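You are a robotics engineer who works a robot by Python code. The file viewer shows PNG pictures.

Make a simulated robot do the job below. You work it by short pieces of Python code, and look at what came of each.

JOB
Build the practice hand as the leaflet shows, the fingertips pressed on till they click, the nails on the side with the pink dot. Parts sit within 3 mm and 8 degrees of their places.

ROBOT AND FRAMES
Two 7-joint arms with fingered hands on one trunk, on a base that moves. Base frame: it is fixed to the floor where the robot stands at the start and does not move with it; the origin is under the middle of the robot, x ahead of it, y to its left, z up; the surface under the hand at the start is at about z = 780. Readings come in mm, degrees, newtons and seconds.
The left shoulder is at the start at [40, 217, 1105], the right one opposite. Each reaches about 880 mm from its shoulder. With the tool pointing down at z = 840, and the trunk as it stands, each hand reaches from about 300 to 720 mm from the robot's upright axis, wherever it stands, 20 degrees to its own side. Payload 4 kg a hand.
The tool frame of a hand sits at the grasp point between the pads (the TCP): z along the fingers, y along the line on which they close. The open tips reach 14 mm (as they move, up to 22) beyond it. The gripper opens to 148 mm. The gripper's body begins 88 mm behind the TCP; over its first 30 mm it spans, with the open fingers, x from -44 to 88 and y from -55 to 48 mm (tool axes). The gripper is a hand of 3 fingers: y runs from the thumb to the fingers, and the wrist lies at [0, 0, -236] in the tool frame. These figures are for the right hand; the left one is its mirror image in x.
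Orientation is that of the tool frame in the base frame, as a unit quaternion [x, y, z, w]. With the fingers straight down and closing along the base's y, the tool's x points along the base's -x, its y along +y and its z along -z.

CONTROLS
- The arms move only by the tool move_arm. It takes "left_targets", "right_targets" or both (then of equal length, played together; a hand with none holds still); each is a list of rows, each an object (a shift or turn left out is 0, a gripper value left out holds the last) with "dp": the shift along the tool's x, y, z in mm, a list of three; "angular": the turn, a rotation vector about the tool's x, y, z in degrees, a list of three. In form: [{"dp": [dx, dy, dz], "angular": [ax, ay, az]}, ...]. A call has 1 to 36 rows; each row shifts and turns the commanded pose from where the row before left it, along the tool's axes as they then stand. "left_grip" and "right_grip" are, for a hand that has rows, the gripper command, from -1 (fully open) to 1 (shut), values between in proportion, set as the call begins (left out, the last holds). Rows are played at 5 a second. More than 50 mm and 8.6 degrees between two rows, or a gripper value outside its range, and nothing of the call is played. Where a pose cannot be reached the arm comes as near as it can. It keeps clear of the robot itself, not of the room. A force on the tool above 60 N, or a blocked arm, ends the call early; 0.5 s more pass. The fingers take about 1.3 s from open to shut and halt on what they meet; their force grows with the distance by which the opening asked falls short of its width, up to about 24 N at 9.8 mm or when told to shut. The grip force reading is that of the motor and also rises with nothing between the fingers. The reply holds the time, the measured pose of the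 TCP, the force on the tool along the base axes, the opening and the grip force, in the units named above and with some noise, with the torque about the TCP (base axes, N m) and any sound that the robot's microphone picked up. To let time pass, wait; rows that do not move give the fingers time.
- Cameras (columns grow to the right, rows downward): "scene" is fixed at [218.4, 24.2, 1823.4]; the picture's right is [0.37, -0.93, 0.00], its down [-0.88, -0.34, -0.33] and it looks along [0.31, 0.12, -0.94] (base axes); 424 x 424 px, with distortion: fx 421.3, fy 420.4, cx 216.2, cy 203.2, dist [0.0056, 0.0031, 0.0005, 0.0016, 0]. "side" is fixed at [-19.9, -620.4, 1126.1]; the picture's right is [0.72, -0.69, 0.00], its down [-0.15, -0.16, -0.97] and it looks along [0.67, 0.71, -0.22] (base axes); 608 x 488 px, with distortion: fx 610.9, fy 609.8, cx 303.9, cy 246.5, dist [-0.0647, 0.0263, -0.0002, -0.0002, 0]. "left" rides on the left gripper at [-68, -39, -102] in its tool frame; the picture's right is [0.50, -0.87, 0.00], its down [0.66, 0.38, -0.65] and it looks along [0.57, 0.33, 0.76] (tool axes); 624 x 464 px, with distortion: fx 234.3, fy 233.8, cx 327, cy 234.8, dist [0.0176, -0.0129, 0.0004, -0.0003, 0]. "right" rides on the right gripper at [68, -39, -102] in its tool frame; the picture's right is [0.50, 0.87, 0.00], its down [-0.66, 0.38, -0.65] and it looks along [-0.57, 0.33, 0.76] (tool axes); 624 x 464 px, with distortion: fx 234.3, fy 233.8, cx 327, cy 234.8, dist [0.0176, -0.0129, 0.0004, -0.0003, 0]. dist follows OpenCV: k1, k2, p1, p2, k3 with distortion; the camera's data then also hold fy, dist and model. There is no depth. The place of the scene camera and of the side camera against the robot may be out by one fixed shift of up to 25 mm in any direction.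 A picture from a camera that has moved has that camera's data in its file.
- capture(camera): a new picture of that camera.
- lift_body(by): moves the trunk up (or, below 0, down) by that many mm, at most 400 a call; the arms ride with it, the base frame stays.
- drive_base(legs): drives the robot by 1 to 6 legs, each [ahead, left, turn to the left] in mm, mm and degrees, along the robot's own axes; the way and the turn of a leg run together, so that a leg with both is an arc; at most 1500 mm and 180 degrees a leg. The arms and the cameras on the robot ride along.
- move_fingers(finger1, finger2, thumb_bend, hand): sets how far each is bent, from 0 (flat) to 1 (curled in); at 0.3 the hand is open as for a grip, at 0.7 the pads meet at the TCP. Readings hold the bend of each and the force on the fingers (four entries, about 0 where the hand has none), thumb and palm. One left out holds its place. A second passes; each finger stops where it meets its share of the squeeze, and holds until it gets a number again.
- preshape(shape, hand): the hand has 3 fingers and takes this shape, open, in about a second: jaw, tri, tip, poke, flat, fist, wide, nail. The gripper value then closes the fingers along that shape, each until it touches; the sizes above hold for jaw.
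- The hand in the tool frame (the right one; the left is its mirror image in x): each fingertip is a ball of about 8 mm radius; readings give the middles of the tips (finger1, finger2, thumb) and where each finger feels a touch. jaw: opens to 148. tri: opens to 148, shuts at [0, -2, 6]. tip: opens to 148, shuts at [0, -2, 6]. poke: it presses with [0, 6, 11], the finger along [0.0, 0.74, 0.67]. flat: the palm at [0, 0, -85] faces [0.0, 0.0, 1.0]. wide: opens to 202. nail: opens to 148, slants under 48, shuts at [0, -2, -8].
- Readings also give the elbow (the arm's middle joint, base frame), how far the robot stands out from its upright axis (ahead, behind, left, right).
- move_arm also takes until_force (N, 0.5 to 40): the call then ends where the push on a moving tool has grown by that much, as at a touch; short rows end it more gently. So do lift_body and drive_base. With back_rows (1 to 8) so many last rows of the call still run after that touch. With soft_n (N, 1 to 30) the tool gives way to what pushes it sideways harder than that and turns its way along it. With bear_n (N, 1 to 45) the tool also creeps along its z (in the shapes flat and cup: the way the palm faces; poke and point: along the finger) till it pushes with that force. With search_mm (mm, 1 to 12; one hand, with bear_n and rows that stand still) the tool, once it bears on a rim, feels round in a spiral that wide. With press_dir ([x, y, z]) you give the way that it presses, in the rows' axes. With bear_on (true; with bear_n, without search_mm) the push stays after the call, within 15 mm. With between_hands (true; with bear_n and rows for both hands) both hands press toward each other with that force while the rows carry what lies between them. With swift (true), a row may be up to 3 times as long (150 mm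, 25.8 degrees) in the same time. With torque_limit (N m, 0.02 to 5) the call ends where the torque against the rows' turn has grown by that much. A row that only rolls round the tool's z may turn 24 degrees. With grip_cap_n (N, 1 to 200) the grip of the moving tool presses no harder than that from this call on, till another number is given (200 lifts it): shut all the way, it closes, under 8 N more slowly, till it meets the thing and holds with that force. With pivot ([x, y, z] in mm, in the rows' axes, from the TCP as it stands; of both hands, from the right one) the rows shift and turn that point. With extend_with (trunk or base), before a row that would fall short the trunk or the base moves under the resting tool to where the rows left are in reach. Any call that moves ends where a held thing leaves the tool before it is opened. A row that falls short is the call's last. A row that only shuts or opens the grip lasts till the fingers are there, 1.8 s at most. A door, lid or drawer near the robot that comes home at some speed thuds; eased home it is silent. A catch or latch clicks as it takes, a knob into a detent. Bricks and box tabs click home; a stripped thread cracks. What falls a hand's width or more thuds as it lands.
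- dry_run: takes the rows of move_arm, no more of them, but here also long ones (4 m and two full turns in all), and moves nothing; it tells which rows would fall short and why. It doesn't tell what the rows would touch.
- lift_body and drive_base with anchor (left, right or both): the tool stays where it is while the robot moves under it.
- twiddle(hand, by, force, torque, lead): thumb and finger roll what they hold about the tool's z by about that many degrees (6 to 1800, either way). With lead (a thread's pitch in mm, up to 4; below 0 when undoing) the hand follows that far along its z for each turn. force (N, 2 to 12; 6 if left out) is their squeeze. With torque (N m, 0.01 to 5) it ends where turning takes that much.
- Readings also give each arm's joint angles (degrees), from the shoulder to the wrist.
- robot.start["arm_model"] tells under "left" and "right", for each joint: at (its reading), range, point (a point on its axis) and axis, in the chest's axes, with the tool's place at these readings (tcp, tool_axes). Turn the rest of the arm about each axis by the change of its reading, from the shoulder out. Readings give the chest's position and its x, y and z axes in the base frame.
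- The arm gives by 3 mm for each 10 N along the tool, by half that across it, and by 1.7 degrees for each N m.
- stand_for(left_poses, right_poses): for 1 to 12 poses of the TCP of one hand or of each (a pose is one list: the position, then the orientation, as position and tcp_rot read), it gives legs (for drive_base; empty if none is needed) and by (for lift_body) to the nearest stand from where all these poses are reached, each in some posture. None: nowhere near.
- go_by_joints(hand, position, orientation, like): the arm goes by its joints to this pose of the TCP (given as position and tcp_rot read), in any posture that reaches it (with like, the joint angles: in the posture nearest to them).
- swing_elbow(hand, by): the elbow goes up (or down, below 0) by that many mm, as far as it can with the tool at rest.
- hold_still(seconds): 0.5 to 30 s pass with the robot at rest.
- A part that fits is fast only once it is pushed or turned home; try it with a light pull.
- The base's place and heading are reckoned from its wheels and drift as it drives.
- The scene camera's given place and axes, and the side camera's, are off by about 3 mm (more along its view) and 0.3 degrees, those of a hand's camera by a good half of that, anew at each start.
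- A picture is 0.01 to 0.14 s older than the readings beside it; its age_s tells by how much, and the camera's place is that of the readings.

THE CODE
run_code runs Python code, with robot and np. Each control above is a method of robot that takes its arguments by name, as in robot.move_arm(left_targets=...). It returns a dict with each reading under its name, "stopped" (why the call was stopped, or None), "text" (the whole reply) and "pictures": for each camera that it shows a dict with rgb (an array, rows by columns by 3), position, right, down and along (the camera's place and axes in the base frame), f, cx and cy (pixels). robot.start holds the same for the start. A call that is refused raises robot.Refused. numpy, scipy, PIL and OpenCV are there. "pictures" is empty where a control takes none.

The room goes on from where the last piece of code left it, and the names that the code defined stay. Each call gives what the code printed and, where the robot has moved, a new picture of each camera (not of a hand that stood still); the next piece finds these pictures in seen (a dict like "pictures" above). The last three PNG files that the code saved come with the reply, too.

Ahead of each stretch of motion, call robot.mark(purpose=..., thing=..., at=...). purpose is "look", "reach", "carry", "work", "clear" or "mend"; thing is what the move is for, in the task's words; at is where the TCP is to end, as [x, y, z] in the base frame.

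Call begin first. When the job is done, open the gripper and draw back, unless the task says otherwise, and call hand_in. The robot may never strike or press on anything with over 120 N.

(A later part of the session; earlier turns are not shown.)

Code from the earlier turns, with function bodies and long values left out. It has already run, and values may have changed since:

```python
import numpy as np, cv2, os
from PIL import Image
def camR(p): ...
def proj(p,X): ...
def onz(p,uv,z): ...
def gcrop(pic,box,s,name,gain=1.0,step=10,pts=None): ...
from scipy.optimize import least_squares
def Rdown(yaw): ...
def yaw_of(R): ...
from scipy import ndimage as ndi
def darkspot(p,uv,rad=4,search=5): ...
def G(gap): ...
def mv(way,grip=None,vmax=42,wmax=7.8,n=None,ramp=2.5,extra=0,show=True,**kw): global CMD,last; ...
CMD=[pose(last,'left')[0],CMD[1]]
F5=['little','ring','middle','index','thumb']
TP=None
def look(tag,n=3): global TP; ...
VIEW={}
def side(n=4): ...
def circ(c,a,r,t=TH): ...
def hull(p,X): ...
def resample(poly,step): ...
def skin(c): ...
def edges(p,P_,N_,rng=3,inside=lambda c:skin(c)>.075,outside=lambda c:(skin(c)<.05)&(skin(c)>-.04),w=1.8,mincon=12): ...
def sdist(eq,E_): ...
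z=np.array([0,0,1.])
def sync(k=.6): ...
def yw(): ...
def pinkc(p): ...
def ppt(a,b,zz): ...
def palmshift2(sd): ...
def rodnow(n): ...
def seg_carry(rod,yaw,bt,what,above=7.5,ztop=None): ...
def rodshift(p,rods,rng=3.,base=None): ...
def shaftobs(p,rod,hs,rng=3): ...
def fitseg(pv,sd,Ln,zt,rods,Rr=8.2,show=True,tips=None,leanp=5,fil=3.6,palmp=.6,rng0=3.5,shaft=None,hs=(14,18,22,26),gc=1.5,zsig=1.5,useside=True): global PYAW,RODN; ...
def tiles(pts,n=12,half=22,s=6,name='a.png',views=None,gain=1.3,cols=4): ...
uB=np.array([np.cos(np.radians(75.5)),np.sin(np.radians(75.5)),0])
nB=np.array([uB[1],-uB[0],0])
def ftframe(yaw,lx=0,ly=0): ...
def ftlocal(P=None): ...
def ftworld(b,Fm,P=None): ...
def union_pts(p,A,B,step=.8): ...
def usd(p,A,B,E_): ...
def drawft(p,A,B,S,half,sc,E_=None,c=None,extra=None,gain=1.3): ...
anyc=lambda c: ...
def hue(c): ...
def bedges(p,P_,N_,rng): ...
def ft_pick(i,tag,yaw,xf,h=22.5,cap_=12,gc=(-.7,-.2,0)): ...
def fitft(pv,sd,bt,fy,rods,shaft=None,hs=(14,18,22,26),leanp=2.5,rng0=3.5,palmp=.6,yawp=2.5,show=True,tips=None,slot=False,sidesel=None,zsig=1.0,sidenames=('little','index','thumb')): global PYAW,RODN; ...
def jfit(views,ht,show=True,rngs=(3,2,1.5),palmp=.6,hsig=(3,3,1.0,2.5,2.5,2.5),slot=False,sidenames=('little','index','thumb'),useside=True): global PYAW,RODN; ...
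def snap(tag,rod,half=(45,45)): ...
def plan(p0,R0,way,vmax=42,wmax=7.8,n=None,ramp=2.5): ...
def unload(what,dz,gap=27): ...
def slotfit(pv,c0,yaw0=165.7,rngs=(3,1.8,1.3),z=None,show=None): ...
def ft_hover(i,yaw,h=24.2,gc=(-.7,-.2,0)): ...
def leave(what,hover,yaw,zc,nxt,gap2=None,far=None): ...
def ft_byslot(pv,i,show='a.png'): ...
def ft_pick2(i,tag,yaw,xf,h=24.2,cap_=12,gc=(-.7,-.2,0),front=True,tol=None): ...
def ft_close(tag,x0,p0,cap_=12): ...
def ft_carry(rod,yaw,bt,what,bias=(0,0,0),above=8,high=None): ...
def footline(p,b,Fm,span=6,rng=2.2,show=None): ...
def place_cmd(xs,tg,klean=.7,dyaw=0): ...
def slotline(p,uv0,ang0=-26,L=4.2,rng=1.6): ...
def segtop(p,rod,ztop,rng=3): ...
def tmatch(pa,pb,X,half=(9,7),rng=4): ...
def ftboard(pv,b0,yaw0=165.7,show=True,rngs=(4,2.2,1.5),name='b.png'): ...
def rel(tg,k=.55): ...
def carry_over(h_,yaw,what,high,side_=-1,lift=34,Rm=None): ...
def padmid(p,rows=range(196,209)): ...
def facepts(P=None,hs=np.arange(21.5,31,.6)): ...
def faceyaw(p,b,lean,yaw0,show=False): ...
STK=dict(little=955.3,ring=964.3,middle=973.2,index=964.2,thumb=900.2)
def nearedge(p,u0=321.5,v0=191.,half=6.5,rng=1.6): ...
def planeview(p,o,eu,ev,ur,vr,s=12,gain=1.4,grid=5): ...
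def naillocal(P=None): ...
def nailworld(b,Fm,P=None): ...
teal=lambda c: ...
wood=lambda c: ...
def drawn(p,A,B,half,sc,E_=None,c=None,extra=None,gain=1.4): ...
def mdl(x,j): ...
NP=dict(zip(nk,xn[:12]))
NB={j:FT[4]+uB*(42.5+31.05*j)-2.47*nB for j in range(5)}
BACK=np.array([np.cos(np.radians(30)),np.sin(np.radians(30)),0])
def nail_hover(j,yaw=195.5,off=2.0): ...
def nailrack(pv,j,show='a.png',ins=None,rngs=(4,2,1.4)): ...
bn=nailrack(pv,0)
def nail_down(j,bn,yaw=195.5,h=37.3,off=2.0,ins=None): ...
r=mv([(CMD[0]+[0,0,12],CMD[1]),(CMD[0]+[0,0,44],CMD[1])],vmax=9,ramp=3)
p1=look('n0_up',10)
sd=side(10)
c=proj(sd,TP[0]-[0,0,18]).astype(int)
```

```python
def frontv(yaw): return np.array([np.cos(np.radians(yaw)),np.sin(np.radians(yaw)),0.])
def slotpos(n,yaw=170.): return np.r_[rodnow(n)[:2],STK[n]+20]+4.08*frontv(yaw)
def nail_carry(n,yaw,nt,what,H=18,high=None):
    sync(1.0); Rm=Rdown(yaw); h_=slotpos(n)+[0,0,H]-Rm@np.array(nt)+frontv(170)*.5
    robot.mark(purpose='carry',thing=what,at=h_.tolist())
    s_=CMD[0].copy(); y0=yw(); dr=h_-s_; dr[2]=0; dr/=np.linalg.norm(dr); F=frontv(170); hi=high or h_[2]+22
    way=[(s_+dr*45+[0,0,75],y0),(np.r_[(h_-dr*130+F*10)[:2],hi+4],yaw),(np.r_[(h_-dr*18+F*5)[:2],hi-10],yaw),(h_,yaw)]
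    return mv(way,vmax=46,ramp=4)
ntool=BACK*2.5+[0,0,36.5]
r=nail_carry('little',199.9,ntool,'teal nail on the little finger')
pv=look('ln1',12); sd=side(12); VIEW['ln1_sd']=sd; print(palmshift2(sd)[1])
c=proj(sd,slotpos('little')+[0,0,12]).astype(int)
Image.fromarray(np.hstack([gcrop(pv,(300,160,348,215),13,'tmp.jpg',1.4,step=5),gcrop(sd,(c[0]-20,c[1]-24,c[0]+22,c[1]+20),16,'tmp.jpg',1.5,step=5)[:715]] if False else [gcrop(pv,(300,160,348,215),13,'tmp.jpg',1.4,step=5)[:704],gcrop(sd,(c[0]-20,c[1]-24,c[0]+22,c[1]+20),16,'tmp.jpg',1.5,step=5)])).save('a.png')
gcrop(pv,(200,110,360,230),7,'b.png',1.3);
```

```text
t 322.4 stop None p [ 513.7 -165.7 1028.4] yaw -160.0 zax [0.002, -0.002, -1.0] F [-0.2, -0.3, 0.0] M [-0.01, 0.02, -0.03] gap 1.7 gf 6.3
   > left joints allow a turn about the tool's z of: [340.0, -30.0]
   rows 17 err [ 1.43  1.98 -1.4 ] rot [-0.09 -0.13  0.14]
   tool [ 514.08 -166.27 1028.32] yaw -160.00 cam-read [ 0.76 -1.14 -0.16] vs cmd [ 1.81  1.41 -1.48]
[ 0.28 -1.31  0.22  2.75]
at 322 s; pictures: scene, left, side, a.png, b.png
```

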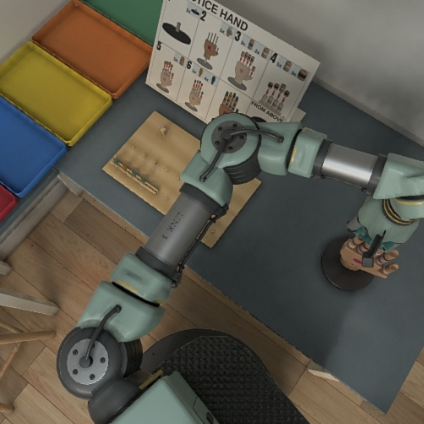

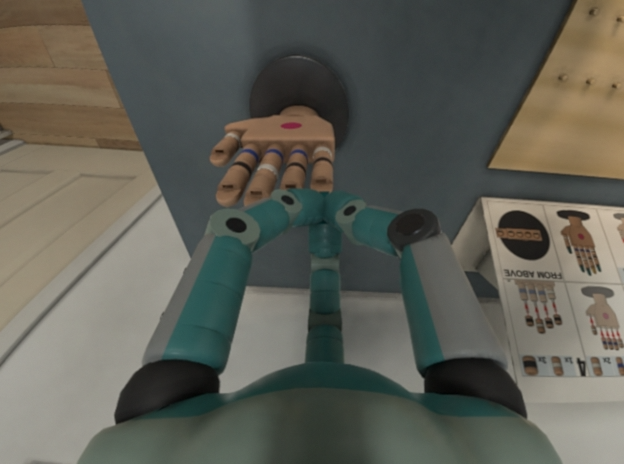

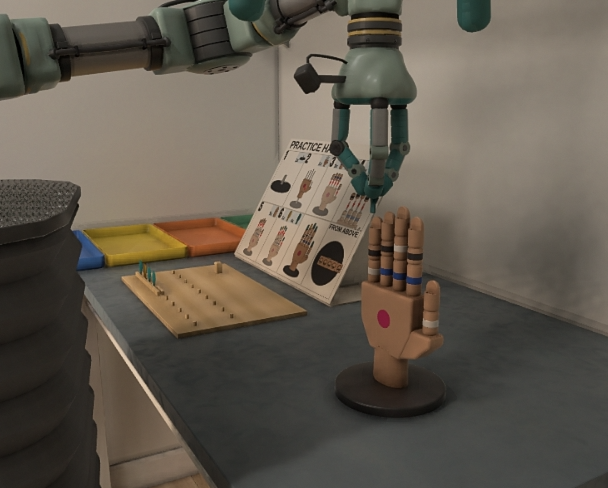

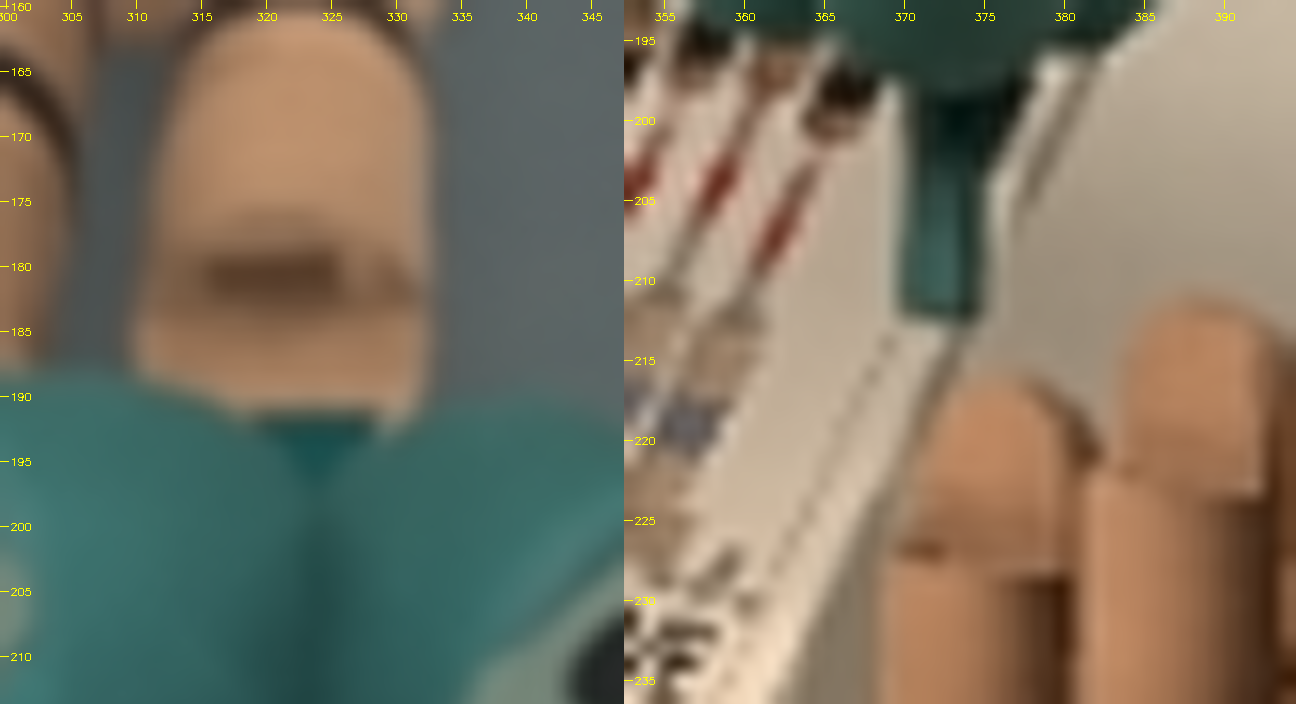

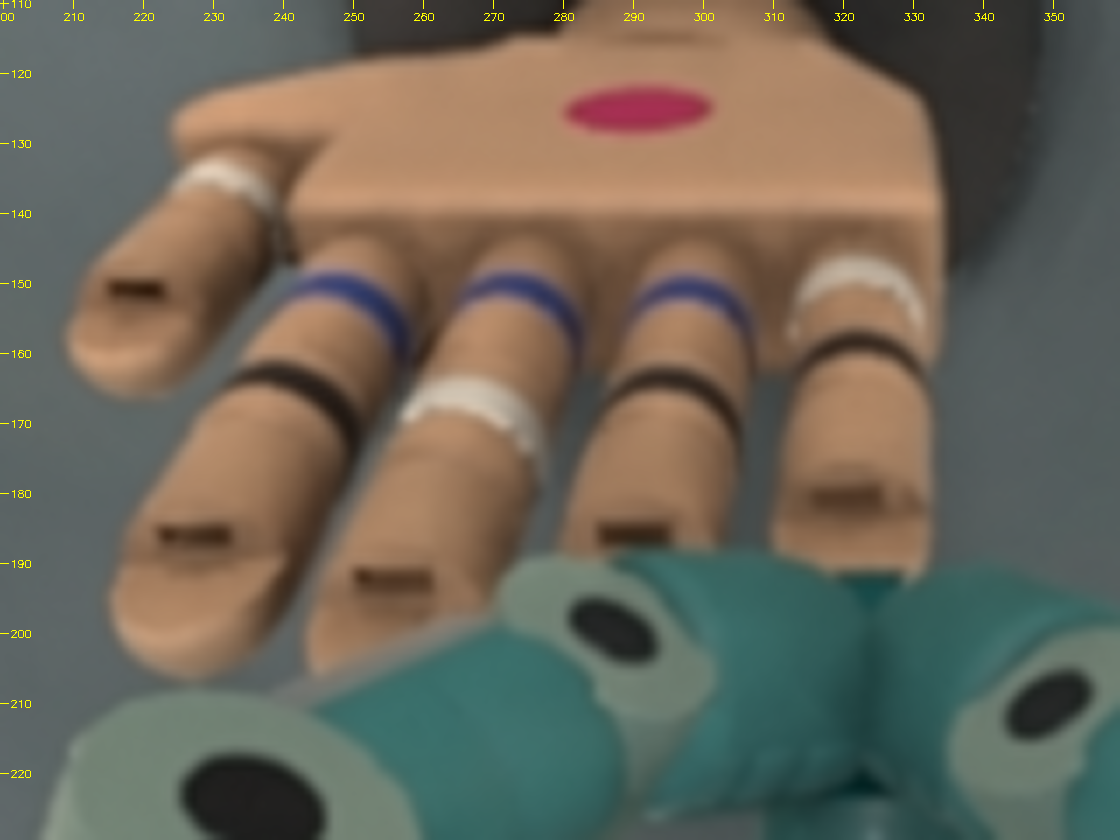

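```python
def polysd(poly,G_):
    from scipy.spatial import ConvexHull
    eq=ConvexHull(poly).equations; return (G_@eq[:,:2].T+eq[:,2]).max(-1)
def synth(p,box,layers,x0,sig,xs_=None,grad=(0,),ss=4,show=None,wfn=None,blur0=.75):
    """fit painted layers to a patch; layers(x,G) -> list of signed distances (px); colours are solved linearly"""
    pad=3; us=np.arange(box[0]-pad,box[2]+pad); vs_=np.arange(box[1]-pad,box[3]+pad); o=(np.arange(ss)+.5)/ss-.5
    G_=np.stack(np.meshgrid((us[:,None]+o).ravel(),(vs_[:,None]+o).ravel()),-1); I=p['frgb'][box[1]:box[3],box[0]:box[2]].reshape(-1,3)
    uu,vv=np.meshgrid(np.arange(box[0],box[2]),np.arange(box[1],box[3])); Wt=np.ones(uu.size) if wfn is None else wfn(uu,vv).ravel().astype(float)
    un=((uu-uu.mean())/5).ravel(); vn=((vv-vv.mean())/5).ravel()
    def render(x):
        M=[np.ones(G_.shape[:2])]
        for d in layers(x[:-1],G_):
            a=np.clip(.5-d*ss,0,1); M=[m*(1-a) for m in M]+[a]
        cols=[]; reg=[]
        for i,m in enumerate(M):
            m=ndi.gaussian_filter(m,abs(x[-1])*ss,mode='nearest').reshape(len(vs_),ss,len(us),ss).mean((1,3))[pad:-pad,pad:-pad].ravel(); cols.append(m); reg.append(1e-3)
            if i in grad: cols+=[m*un,m*vn]; reg+=[.05,.05]
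        A=np.array(cols).T; Aw=A*Wt[:,None]; C=np.linalg.solve(Aw.T@Aw+np.diag(reg),Aw.T@(I*Wt[:,None])); return A@C
    X0=np.r_[x0,blur0]; SG=np.r_[sig,.15]
    s=least_squares(lambda x:np.r_[((render(x)-I)*Wt[:,None]).ravel()/6,(x-X0)/SG],X0,loss='soft_l1',x_scale=np.minimum(SG,1),diff_step=None,max_nfev=30,jac='3-point')
    R_=render(s.x); rms=np.sqrt((((R_-I)*Wt[:,None])**2).sum()/Wt.sum()/3)
    im=np.hstack([I.reshape(uu.shape+(3,)),(R_*(Wt[:,None]>0)).reshape(uu.shape+(3,))]); return s.x,rms,np.clip(im*1.5,0,255).astype(np.uint8)
def slotsyn(p,c0,yaw0=170.):
    """centre (on level c0[2]) and yaw of a slot"""
    def geo(x):
        f=frontv(x[2]); s_=np.array([-f[1],f[0],0]); c=np.r_[x[:2],c0[2]]; q=np.array([c+f*i*x[4]/2+s_*j*x[3]/2 for i,j in((1,1),(1,-1),(-1,-1),(-1,1))])
        ax=c-f*4.08; sh=np.array([ax+f*8.35*np.cos(a)+s_*8.35*np.sin(a) for a in np.radians(np.linspace(-80,80,15))]); return proj(p,q),proj(p,sh)
    uv=darkspot(p,proj(p,c0),rad=4,search=3); x0=np.r_[onz(p,uv,c0[2])[:2],yaw0,7.3,2.8]; q,_=geo(x0)
    box=(int(q[:,0].min()-2.5),int(q[:,1].min()-2.5),int(q[:,0].max()+3.5),int(q[:,1].max()+2.5))
    return synth(p,box,lambda x,G_:[polysd(geo(x)[1],G_),polysd(geo(x)[0],G_)],x0,[2,2,5,.5,.3],grad=(0,1))
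ims=[]; SLOT={}
for n in F5:
    x_,rms,im=slotsyn(pv,slotpos(n)); SLOT[n]=np.r_[x_[:2],slotpos(n)[2],x_[2]]; d=SLOT[n][:3]-slotpos(n)
    print(n,'d front %.2f row %.2f'%(d@frontv(170),d@frontv(80)),'yaw,w,t,blur',x_[2:],'rms %.1f'%rms); ims.append(cv2.resize(im,(600,150),interpolation=cv2.INTER_NEAREST))
def stemsyn(p,x0=(323.6,191.3,4.9,0)):
    """stem end in the hand camera: middle u, v of its front edge, half width, slope"""
    def L(x,G_):
        du=G_[...,0]-x[0]; dv=G_[...,1]-x[1]-x[3]*du; st=np.maximum(np.abs(du)-x[2]-.02*dv,-dv)
        return [st,np.hypot(G_[...,0]-x[4],G_[...,1]-x[5])-x[6],np.hypot(G_[...,0]-x[7],G_[...,1]-x[8])-x[9]]
    return synth(p,(314,187,334,197),L,np.r_[x0,308,204.5,16,339,206,16],[1.5,1.5,.4,.08,4,4,4,4,4,4],grad=(0,2,3))
for k in('ln1','n0_up'):
    x_,rms,im=stemsyn(VIEW[k]); print(k,x_,rms); ims.append(cv2.resize(im,(600,150),interpolation=cv2.INTER_NEAREST))
Image.fromarray(np.vstack(ims)).save('a.png')
```

```text
little d front -0.91 row -1.32 yaw,w,t,blur [171.85   7.63   2.92   0.74] rms 2.2
ring d front -0.32 row -0.32 yaw,w,t,blur [173.17   7.4    2.77   1.  ] rms 4.4
middle d front -0.53 row -0.59 yaw,w,t,blur [171.42   7.66   2.94   0.74] rms 3.7
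index d front -0.66 row -0.46 yaw,w,t,blur [172.73   7.66   2.42   0.67] rms 3.6
thumb d front -0.19 row -0.80 yaw,w,t,blur [168.93   7.43   2.03   0.82] rms 5.3
ln1 [323.62 190.86   4.89  -0.01 308.8  205.28  16.83 349.32 209.22  26.42   0.91] 3.346976465350702
n0_up [323.57 191.79   4.97   0.02 309.44 203.65  14.97 338.35 206.35  16.55   1.  ] 1.400361903240462
at 322 s; pictures: a.png
```

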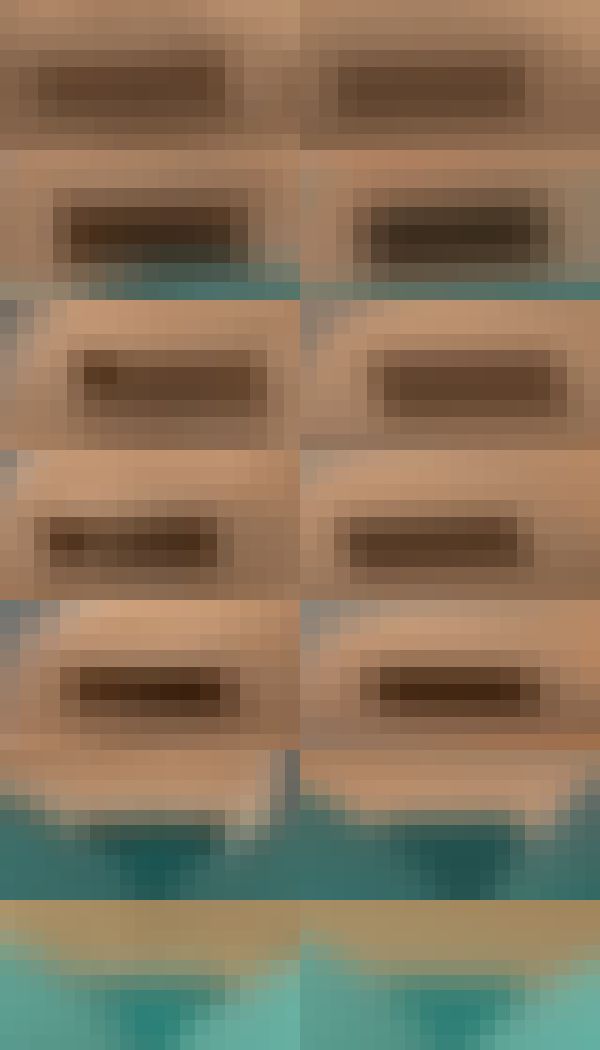

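```python
NP.update(sw=3.3,st=1.05)
def side_tip(sd,n,yaw=171.):
    """offset (along the picture's right, up) of a finished fingertip from the model, in the side camera"""
    b=np.r_[rodnow(n)[:2],STK[n]]; rt=camR(sd)[:,0]*[1,1,0]; rt/=np.linalg.norm(rt); x=np.zeros(2); Fm=ftframe(yaw)
    for rng in(2,1.3):
        A,B,S=ftworld(b+rt*x[0]+z*x[1],Fm); P_,N_=union_pts(sd,A,B,.6); m=P_[:,1]<proj(sd,b+z*5)[1]
        E=edges(sd,P_[m],N_[m],rng=rng,w=1.4,inside=lambda c:skin(c)>.07,outside=lambda c:(skin(c)<.06)&(skin(c)>-.03))
        s=least_squares(lambda x:np.r_[usd(sd,*ftworld(b+rt*x[0]+z*x[1],Fm)[:2],E)/.25,x/1.5],x,loss='soft_l1'); x=s.x
    return x,E,ftworld(b+rt*x[0]+z*x[1],Fm),rt
def nailframe(x): return ftframe(x[5],x[3],x[4])
def measure(pv,sd,n,slot,x0=None,ins=None,show='a.png',stem=None,zhand=None):
    """nail tip against the slot. slot: centre (3) in this left picture's own frame. Returns front, row, up offsets of the tip"""
    ins=ins or (lambda c:skin(c)<-.02)
    so,EF,FW,rt=side_tip(sd,n); sl_side=slotpos(n,171.)+rt*so[0]+z*so[1]      # the slot as the side camera has it
    st=stem if stem is not None else stemsyn(pv)[0]
    a0,Bt=pv['tool']; yaw=yaw_of(Bt)%360-30
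    x=np.r_[a0+Bt@(BACK*2.5+[0,0,36.5])-slot,0,0,yaw] if x0 is None else np.array(x0,float); xp=x.copy()
    for rng in(2.5,1.3):
        A,B=nailworld(sl_side+x[:3],nailframe(x)); P_,N_=union_pts(sd,A,B,.5); m=P_[:,1]>proj(sd,sl_side+x[:3]+z*15.5)[1]
        ES=edges(sd,P_[m],N_[m],rng=rng,w=1.4,inside=ins,outside=lambda c:(skin(c)>.0)&~ins(c))
        def f(x):
            Fm=nailframe(x); A,B=nailworld(sl_side+x[:3],Fm); r=list(usd(sd,A,B,ES)/.3)
            e=proj(pv,slot+x[:3]+np.array([[NP['st'],t,0] for t in(-3,0,3)])@Fm.T)
            r+=[(e[1,0]-st[0])/.1]*2+[(e[1,1]-st[1])/.08]*2+[((e[2,1]-e[0,1])/(e[2,0]-e[0,0])-st[3])/.03]
            top=slot+x[:3]+Fm[:,2]*30.5; t_=(top-a0)@Bt-BACK*2.2; r+=list(t_[:2]/1.0)
            return np.r_[r,x[3:5]/6,(x[5]-yaw)/3]
        s=least_squares(f,x,loss='soft_l1'); x=s.x
    F=frontv(171.); U=frontv(81.); Fm=nailframe(x)
    print('tip from slot: front %.2f row %.2f up %.2f | lean front %.1f row %.1f yaw %.1f | side tip offs'%(x[:3]@F,x[:3]@U,x[2],x[3:5]@F[:2],x[3:5]@U[:2],x[5]),so,len(EF),'n',len(ES),'cost %.1f'%s.cost,'stem px',st[:4],'tip in tool',(slot+x[:3]-a0)@Bt)
    if show:
        A,B=nailworld(sl_side+x[:3],Fm); c=proj(sd,sl_side+z*(4+x[2]/2)).astype(int); box=(c[0]-18,c[1]-22,c[0]+20,c[1]+22); sc=16
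        im=gcrop(sd,box,sc,'tmp.jpg',1.5,step=5); T_=lambda u:tuple(np.round((np.array(u)-box[:2]+.5)*sc-.5).astype(int).tolist())
        for e in np.vstack([union_pts(sd,A,B,1)[0],union_pts(sd,*FW[:2],1)[0]]): cv2.circle(im,T_(e),1,(0,255,0),-1)
        for e in np.vstack([ES,EF]): cv2.circle(im,T_(e),1,(255,0,0),-1)
        for e in proj(sd,np.vstack([FW[2],FW[0][-60::3]])): cv2.circle(im,T_(e),2,(255,255,0),-1)
        Sq=ftlocal()[2]*[1,1.07,0]-[4.08,0,0]; iml=gcrop(pv,(304,166,344,210),16,'tmp.jpg',1.4,step=5,pts=np.vstack([proj(pv,Sq@ftframe(171.).T+slot),proj(pv,nailworld(slot+x[:3],Fm)[1][:2])]))
        Image.fromarray(np.hstack([iml,im])).save(show)
    return x
xn1=measure(pv,sd,'little',SLOT['little'][:3])
```

```text
tip from slot: front 0.42 row 2.49 up 17.07 | lean front -6.1 row 2.1 yaw 169.1 | side tip offs [0.27 0.18] 49 n 64 cost 28.5 stem px [323.62 190.86   4.89  -0.01] tip in tool [ 1.36  1.32 35.95]
at 322 s; pictures: a.png
```

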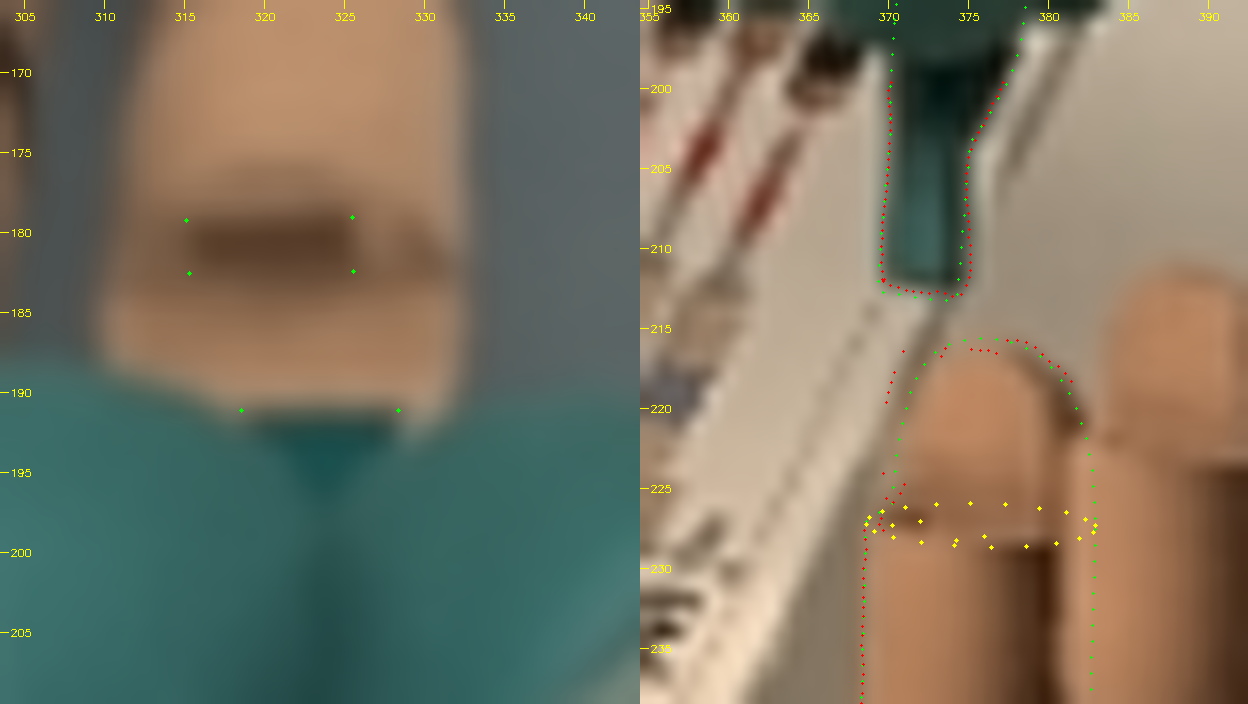

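```python
def measure(pv,sd,n,slot,x0=None,ins=None,show='a.png',stem=None,hmax=8.5,tips=None):
    ins=ins or (lambda c:skin(c)<-.02)
    so,EF,FW,rt=tips or side_tip(sd,n); sl_side=slotpos(n,171.)+rt*so[0]+z*so[1]
    st=stem if stem is not None else stemsyn(pv)[0]
    a0,Bt=pv['tool']; yaw=yaw_of(Bt)%360-30
    x=np.r_[a0+Bt@(BACK*2.2+[0,0,36.2])-slot,0,0,yaw,0.1] if x0 is None else np.array(x0,float)
    for rng in(2.5,1.3):
        A,B=nailworld(sl_side+x[:3],nailframe(x)); P_,N_=resample(hull(sd,B)[0],.4); m=(P_[:,1]>proj(sd,sl_side+x[:3]+z*hmax)[1])
        ES=edges(sd,P_[m],N_[m],rng=rng,w=1.4,inside=ins,outside=lambda c:(skin(c)>.0)&~ins(c))
        def f(x):
            Fm=nailframe(x); A,B=nailworld(sl_side+x[:3],Fm); r=list((sdist(hull(sd,B)[1],ES)-x[6])/.3) if len(ES) else []
            e=proj(pv,slot+x[:3]+np.array([[NP['st'],t,0] for t in(-3,0,3)])@Fm.T)
            r+=[(e[1,0]-st[0])/.1]*2+[(e[1,1]-st[1])/.08]*2+[((e[2,1]-e[0,1])/(e[2,0]-e[0,0])-st[3])/.03]
            top=slot+x[:3]+Fm[:,2]*30.5; t_=(top-a0)@Bt-BACK*2.2; r+=list(t_[:2]/.6)
            return np.r_[r,x[3:5]/5,(x[5]-yaw)/3,(x[6]-.15)/.12,(((slot+x[:3]-a0)@Bt)[2]-36.2)/2]
        s=least_squares(f,x,loss='soft_l1'); x=s.x
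    F=frontv(171.); U=frontv(81.); Fm=nailframe(x)
    print('tip from slot: front %.2f row %.2f up %.2f | lean front %.1f row %.1f yaw %.1f grow %.2f| side tip offs'%(x[:3]@F,x[:3]@U,x[2],x[3:5]@F[:2],x[3:5]@U[:2],x[5],x[6]),so,len(EF),'n',len(ES),'cost %.1f'%s.cost,'stem px',st[:4],'tip in tool',(slot+x[:3]-a0)@Bt)
    if show:
        A,B=nailworld(sl_side+x[:3],Fm); c=proj(sd,sl_side+z*(4+x[2]/2)).astype(int); box=(c[0]-18,c[1]-22,c[0]+20,c[1]+22); sc=16
        im=gcrop(sd,box,sc,'tmp.jpg',1.5,step=5); T_=lambda u:tuple(np.round((np.array(u)-box[:2]+.5)*sc-.5).astype(int).tolist())
        for e in np.vstack([resample(hull(sd,B)[0],1)[0],union_pts(sd,*FW[:2],1)[0]]): cv2.circle(im,T_(e),1,(0,255,0),-1)
        for e in np.vstack([ES,EF]): cv2.circle(im,T_(e),1,(255,0,0),-1)
        for e in proj(sd,np.vstack([FW[2],FW[0][-60::3]])): cv2.circle(im,T_(e),2,(255,255,0),-1)
        Sq=ftlocal()[2]*[1,1.07,0]-[4.08,0,0]; iml=gcrop(pv,(304,166,344,210),16,'tmp.jpg',1.4,step=5,pts=np.vstack([proj(pv,Sq@ftframe(171.).T+slot),proj(pv,nailworld(slot+x[:3],Fm)[1][:2])]))
        Image.fromarray(np.hstack([iml,im])).save(show)
    return x
xn1=measure(pv,sd,'little',SLOT['little'][:3])
# the piece's own outline in the hand camera, as a reference for when the slot is hidden
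def body(p,slot,yaw=171.,rngs=(2.5,1.3),hs=None):
    """shift (front,row) of the fingertip's stack from its sides and the edge of the nearest band"""
    ax=slot-4.08*frontv(yaw); x=0.; U=frontv(yaw-90)
    for rng in rngs:
        C=np.vstack([circ(ax+U*x-z*h,z,8.35) for h in(0,15)]); P_,N_=resample(hull(p,C)[0],.5); m=np.abs(N_[:,0])>.93
        E=edges(p,P_[m],N_[m],rng=rng,w=1.5,inside=lambda c:skin(c)>.07,outside=lambda c:(skin(c)<.03)&(skin(c)>-.05))
        s=least_squares(lambda q:np.r_[(sdist(hull(p,C+U*(q[0]-x))[1],E)-q[1])/.2,q[1]/.3],[x,0],loss='soft_l1'); x=s.x[0]
    return x,s.x[1],int((E[:,0]<E[:,0].mean()).sum()),len(E)
print(body(pv,SLOT['little'][:3]))
```

```text
tip from slot: front 0.64 row 2.58 up 17.39 | lean front -4.6 row -3.8 yaw 172.5 grow -0.11| side tip offs [0.27 0.18] 49 n 48 cost 32.6 stem px [323.62 190.86   4.89  -0.01] tip in tool [ 1.21  1.14 35.64]
(np.float64(0.5807698709850858), np.float64(0.12947091146263306), 29, 49)
at 322 s; pictures: a.png
```

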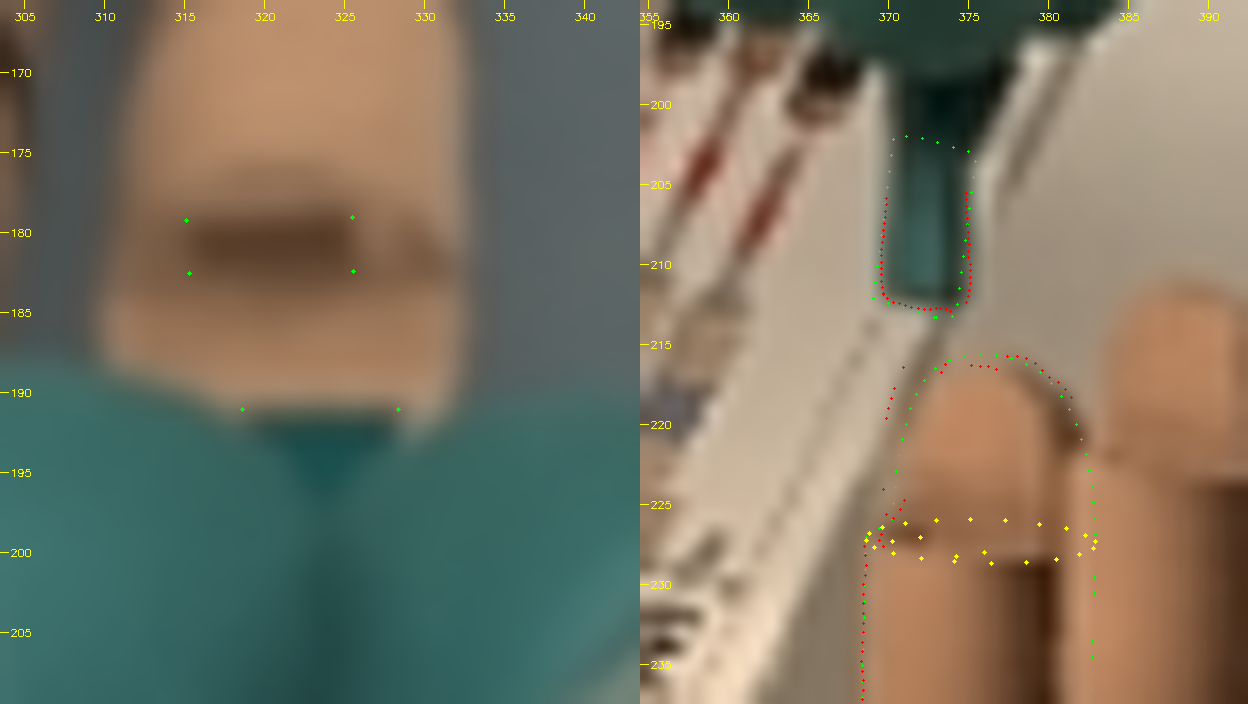

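```python
F=frontv(171.); U=frontv(81.)
r=mv([(CMD[0]-U*2.2+F*.7+[0,0,-3],CMD[1]),(CMD[0]-U*2.2+F*.6+[0,0,-12.6],CMD[1])],vmax=4,ramp=2,until_force=2.5)
pv=look('ln2',12); sd=side(12); VIEW['ln2_sd']=sd
def track(pa,pb,slot_a,pts,half=(9,5)):
    """slot position in picture pb's frame, from patches on the finger that were seen in pa"""
    D=[]
    for X in pts:
        s_,d_=tmatch(pa,pb,slot_a+X,half=half); uv=proj(pb,slot_a+X)+d_; D.append(np.r_[(onz(pb,uv,(slot_a+X)[2])-(slot_a+X))[:2],s_])
    D=np.array(D); print('track',[(round(float(d[:2]@F[:2]),2),round(float(d[:2]@U[:2]),2),round(float(d[2]),3)) for d in D]); return slot_a+np.r_[D[:,:2].mean(0),0]
PT_=[F*4.2-z*27.5,F*4.2-z*50]
sl=track(VIEW['ln1'],pv,SLOT['little'][:3],PT_)
xn2=measure(pv,sd,'little',sl); print(body(pv,sl))
gcrop(pv,(220,120,360,220),7,'b.png',1.3);
```

```text
t 324.0 stop None p [ 510.2 -170.4 1017.8] yaw -160.0 zax [0.002, -0.002, -1.0] F [0.3, 0.1, -0.1] M [-0.05, 0.0, 0.05] gap 2.3 gf 5.9
   > left joints allow a turn about the tool's z of: [340.0, -30.0]
   rows 6 err [-1.13 -0.64  0.6 ] rot [-0.09 -0.13  0.14]
   tool [ 510.04 -169.98 1017.98] yaw -159.96 cam-read [-0.31  0.83  0.35] vs cmd [-1.28 -0.22  0.78]
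track [(0.6, -0.93, 0.99), (0.63, -0.42, 0.957)]
tip from slot: front 3.16 row 0.16 up 3.43 | lean front -0.4 row -1.1 yaw 171.5 grow -0.61| side tip offs [ 0.35 -0.22] 41 n 14 cost 12.1 stem px [325.34 188.66   5.82  -0.05] tip in tool [ 2.03  0.23 39.24]
(np.float64(0.716786475152465), np.float64(0.25407569527976254), 12, 13)
at 324 s; pictures: scene, left, side, a.png, b.png
```

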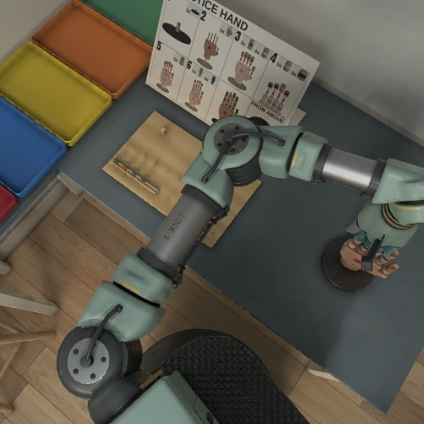

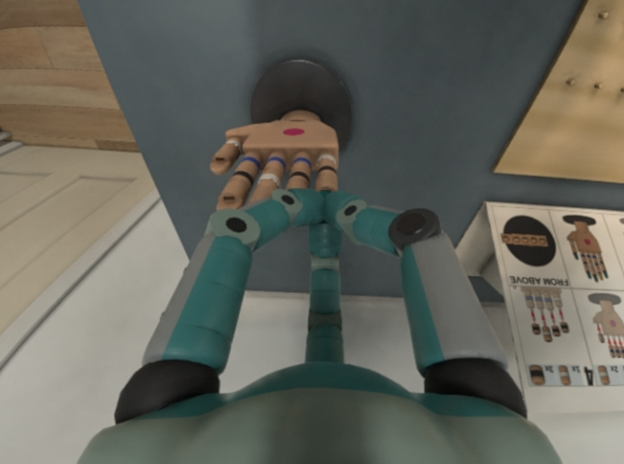

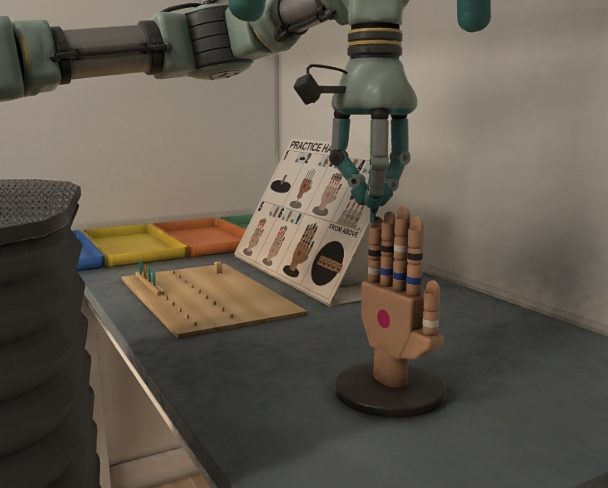

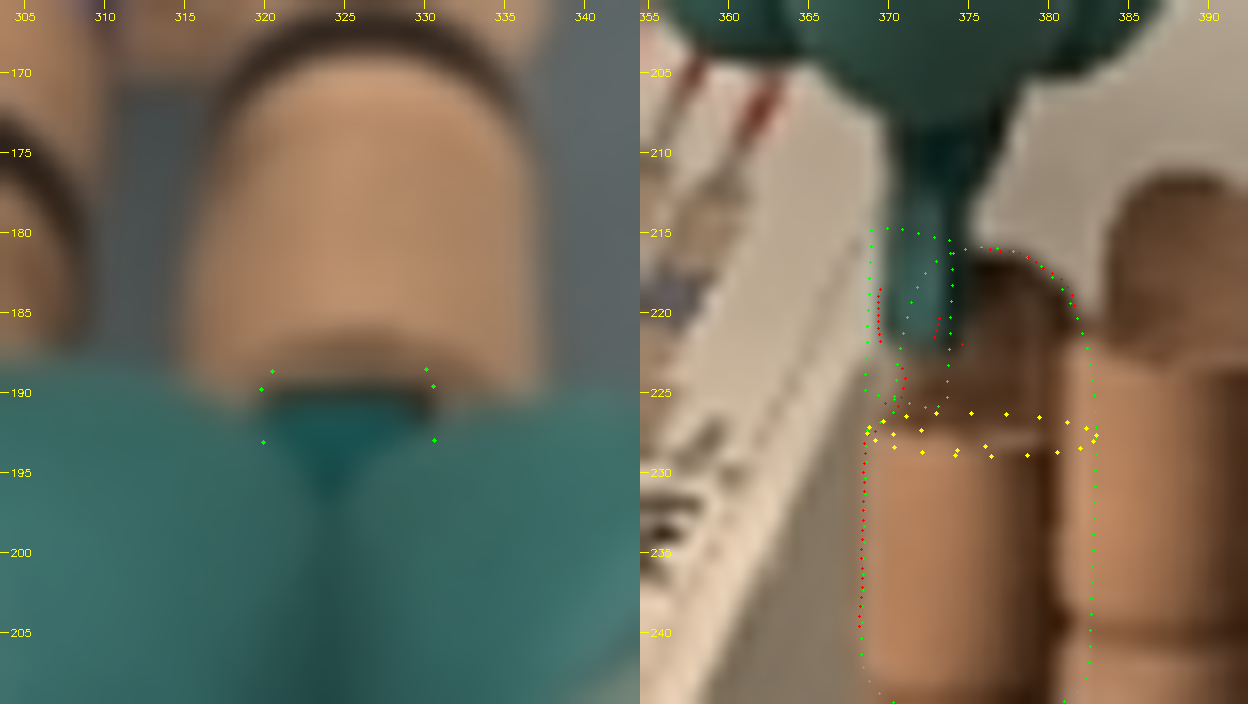

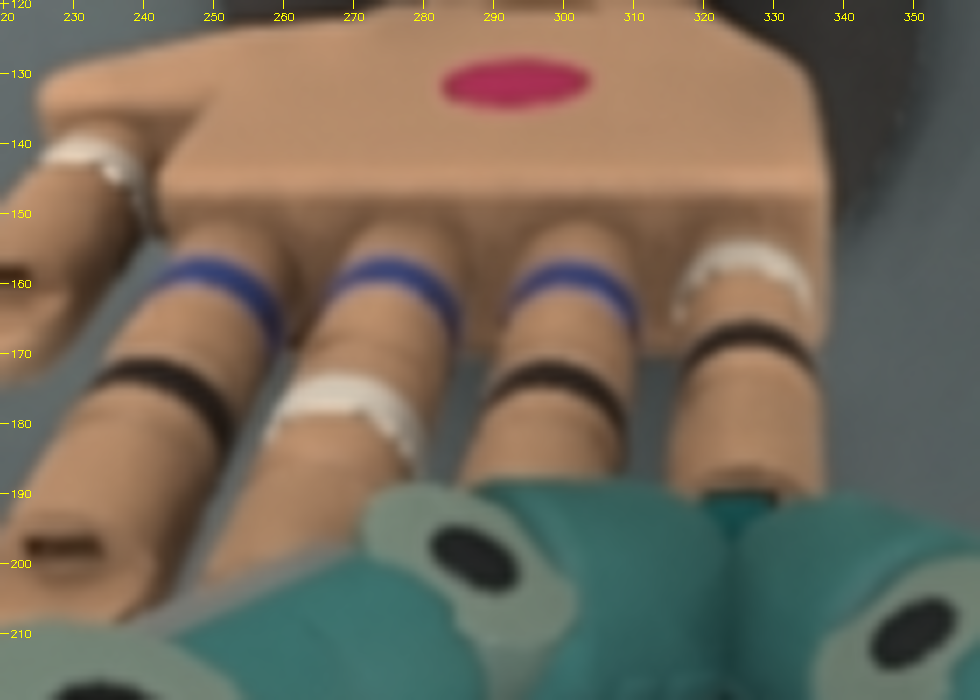

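```python
def prof(p,u0,u1,v0,v1):
    a=p['frgb'][v0:v1,u0:u1].mean(1); print([(v0+i,*np.round(c).astype(int).tolist()) for i,c in enumerate(a)])
prof(VIEW['ln1'],321,327,186,196); prof(pv,322,327,185,196)
prof(VIEW['ln1_sd'],371,374,208,217); prof(sd,371,374,218,231)
xn2=measure(pv,sd,'little',sl,stem=np.array([323.6,190.8,4.9,-.01]))
```

```text
[(186, 110, 84, 63), (187, 115, 88, 66), (188, 118, 90, 68), (189, 121, 94, 73), (190, 112, 94, 76), (191, 76, 75, 63), (192, 39, 57, 51), (193, 23, 55, 52), (194, 23, 59, 57), (195, 27, 62, 60)]
[(185, 127, 99, 76), (186, 113, 87, 66), (187, 94, 72, 53), (188, 86, 68, 52), (189, 74, 64, 51), (190, 40, 46, 39), (191, 27, 52, 48), (192, 21, 58, 57), (193, 19, 58, 57), (194, 21, 58, 57), (195, 24, 59, 57)]
[(208, 40, 59, 54), (209, 40, 60, 55), (210, 41, 61, 55), (211, 43, 59, 52), (212, 47, 55, 46), (213, 95, 93, 82), (214, 111, 103, 91), (215, 102, 93, 80), (216, 98, 86, 73)]
[(218, 39, 60, 54), (219, 39, 61, 55), (220, 38, 59, 53), (221, 40, 56, 50), (222, 46, 51, 43), (223, 63, 56, 44), (224, 71, 56, 42), (225, 66, 47, 32), (226, 69, 48, 33), (227, 72, 49, 31), (228, 107, 78, 58), (229, 122, 89, 66), (230, 121, 87, 63)]
tip from slot: front 3.63 row -1.02 up 7.02 | lean front -2.7 row -0.5 yaw 170.1 grow -0.30| side tip offs [ 0.35 -0.22] 41 n 38 cost 24.5 stem px [323.6  190.8    4.9   -0.01] tip in tool [ 1.05  1.04 35.66]
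at 324 s; pictures: a.png
```

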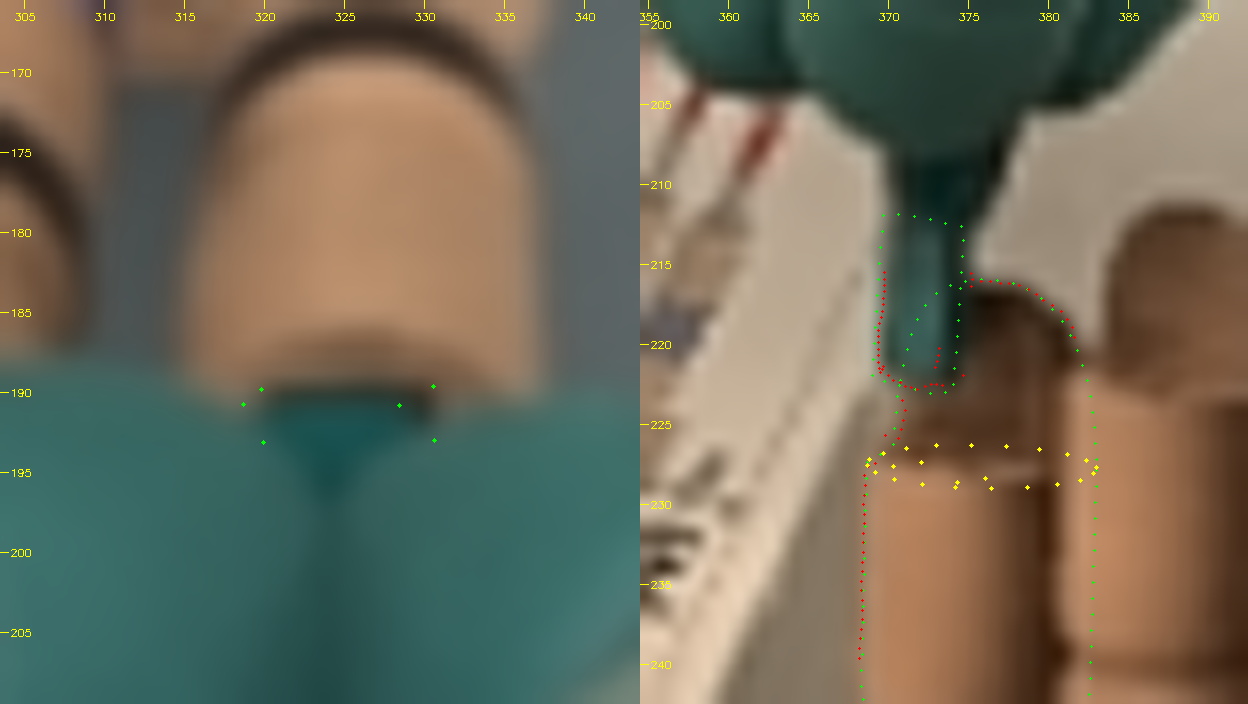

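```python
r=mv([(CMD[0]+U*.9-F*2.8+[0,0,-3.6],CMD[1])],vmax=1.6,ramp=1,until_force=2.5)
pv=look('ln3',12); sd=side(12); VIEW['ln3_sd']=sd
sl=track(VIEW['ln1'],pv,SLOT['little'][:3],PT_[:1])
TIPS=side_tip(VIEW['ln1_sd'],'little')
xn3=measure(pv,sd,'little',sl,stem=np.array([323.6,190.8,4.9,-.01]),tips=TIPS); prof(pv,322,327,184,195); print(palmshift2(sd)[1])
```

```text
t 325.1 stop None p [ 514.6 -169.5 1013.9] yaw -160.0 zax [0.002, -0.002, -1.0] F [-0.3, 0.3, 0.8] M [0.01, -0.02, 0.01] gap 2.3 gf 5.8
   > left joints allow a turn about the tool's z of: [340.0, -30.0]
   rows 4 err [ 0.37 -0.19  0.3 ] rot [-0.09 -0.13  0.14]
   tool [ 514.93 -169.52 1013.97] yaw -159.93 cam-read [ 0.67 -0.04  0.13] vs cmd [ 0.7  -0.21  0.37]
track [(0.01, -0.91, 0.983)]
tip from slot: front -0.29 row 0.44 up 3.40 | lean front -0.7 row 2.8 yaw 168.6 grow -0.49| side tip offs [0.27 0.18] 49 n 47 cost 21.9 stem px [323.6  190.8    4.9   -0.01] tip in tool [ 0.85  0.92 35.27]
[(184, 99, 76, 57), (185, 84, 64, 47), (186, 79, 60, 45), (187, 71, 53, 39), (188, 65, 47, 34), (189, 63, 48, 35), (190, 56, 50, 40), (191, 39, 46, 39), (192, 25, 45, 41), (193, 21, 49, 47), (194, 22, 54, 52)]
[ 0.32 -1.34  0.2   2.69]
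at 325 s; pictures: scene, left, side, a.png
```

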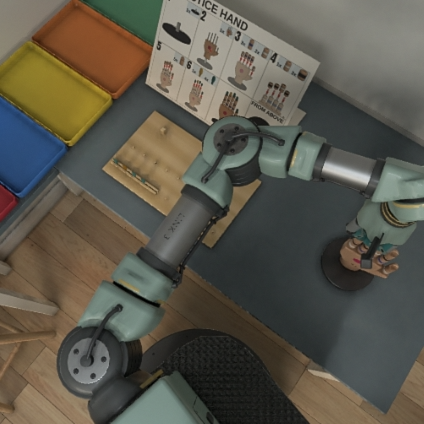

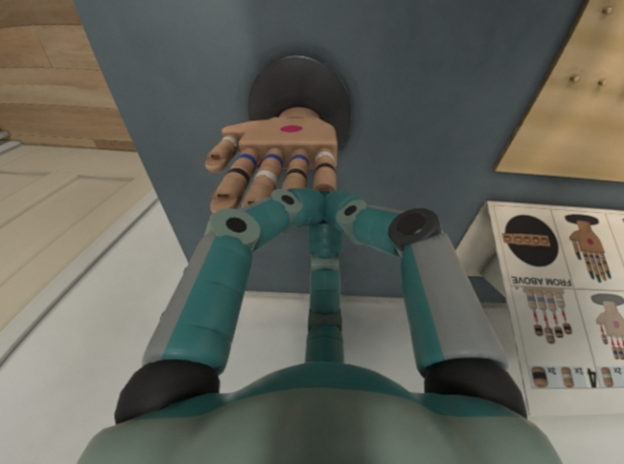

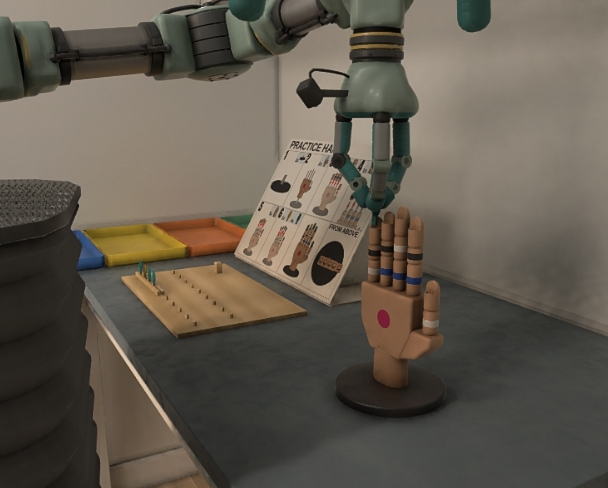

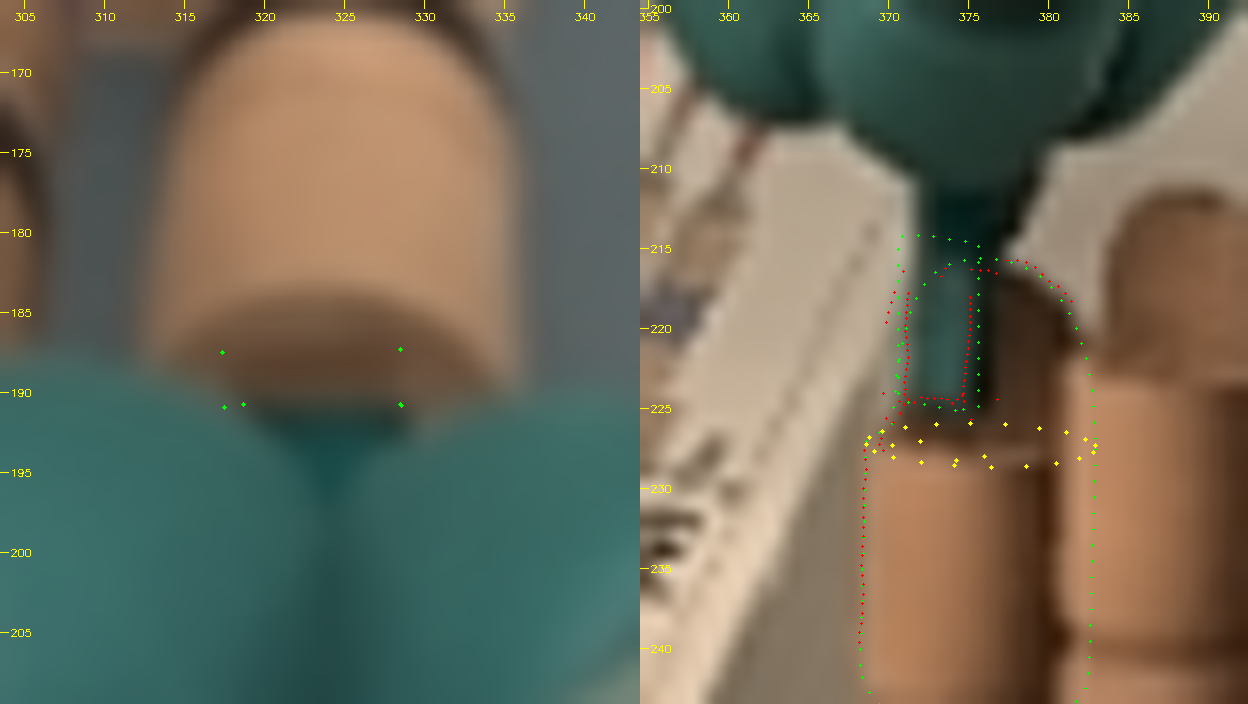

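```python
s_=CMD[0]+F*.45-U*.1
r=mv([(s_+[0,0,-1.5],CMD[1]),(s_+[0,0,-6.],CMD[1])],vmax=.9,ramp=1,until_force=2.0)
def nview(tag,n,ref=None):
    pv=look(tag,12); sd=side(12); VIEW[tag+'_sd']=sd; c=proj(sd,slotpos(n)+z*5).astype(int); print('palm',palmshift2(sd)[1])
    Image.fromarray(np.hstack([gcrop(pv,(304,166,344,210),16,'tmp.jpg',1.5,step=5),gcrop(sd,(c[0]-18,c[1]-22,c[0]+20,c[1]+22),16,'tmp.jpg',1.7,step=5)])).save('a.png'); return pv,sd
pv,sd=nview('ln4','little'); sl=track(VIEW['ln1'],pv,SLOT['little'][:3],PT_[:1]); print(proj(pv,sl), r['left_finger forces'])
```

```text
t 326.9 stop stopped in row 6 (left hand): the force on the tool changed by as much as was asked; the commanded pose now lies on the row's line, as far along as the tool got p [ 514.4 -170.4 1011.7] yaw -160.1 zax [0.002, -0.002, -1.0] F [-1.2, -0.2, 0.7] M [-0.01, 0.02, 0.0] gap 0.5 gf 6.0
   > left joints allow a turn about the tool's z of: [340.0, -30.0]
   > stopped in row 6 (left hand): the force on the tool changed by as much as was asked; the commanded pose now lies on the row's line, as far along as the tool got
   rows 8 err [ 0.63 -1.06  4.1 ] rot [-0.09 -0.13  0.02]
   tool [ 514.74 -170.08 1012.38] yaw -160.00 cam-read [0.67 0.64 1.37] vs cmd [0.34 0.32 0.68]
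palm [ 0.26 -1.32  0.22  2.71]
track [(-0.55, -0.54, 0.985)]
[324.38 191.15] [4.0, 6.3, 0.1, 0.0, 6.3, 0.0]
at 327 s; pictures: scene, side, a.png
```

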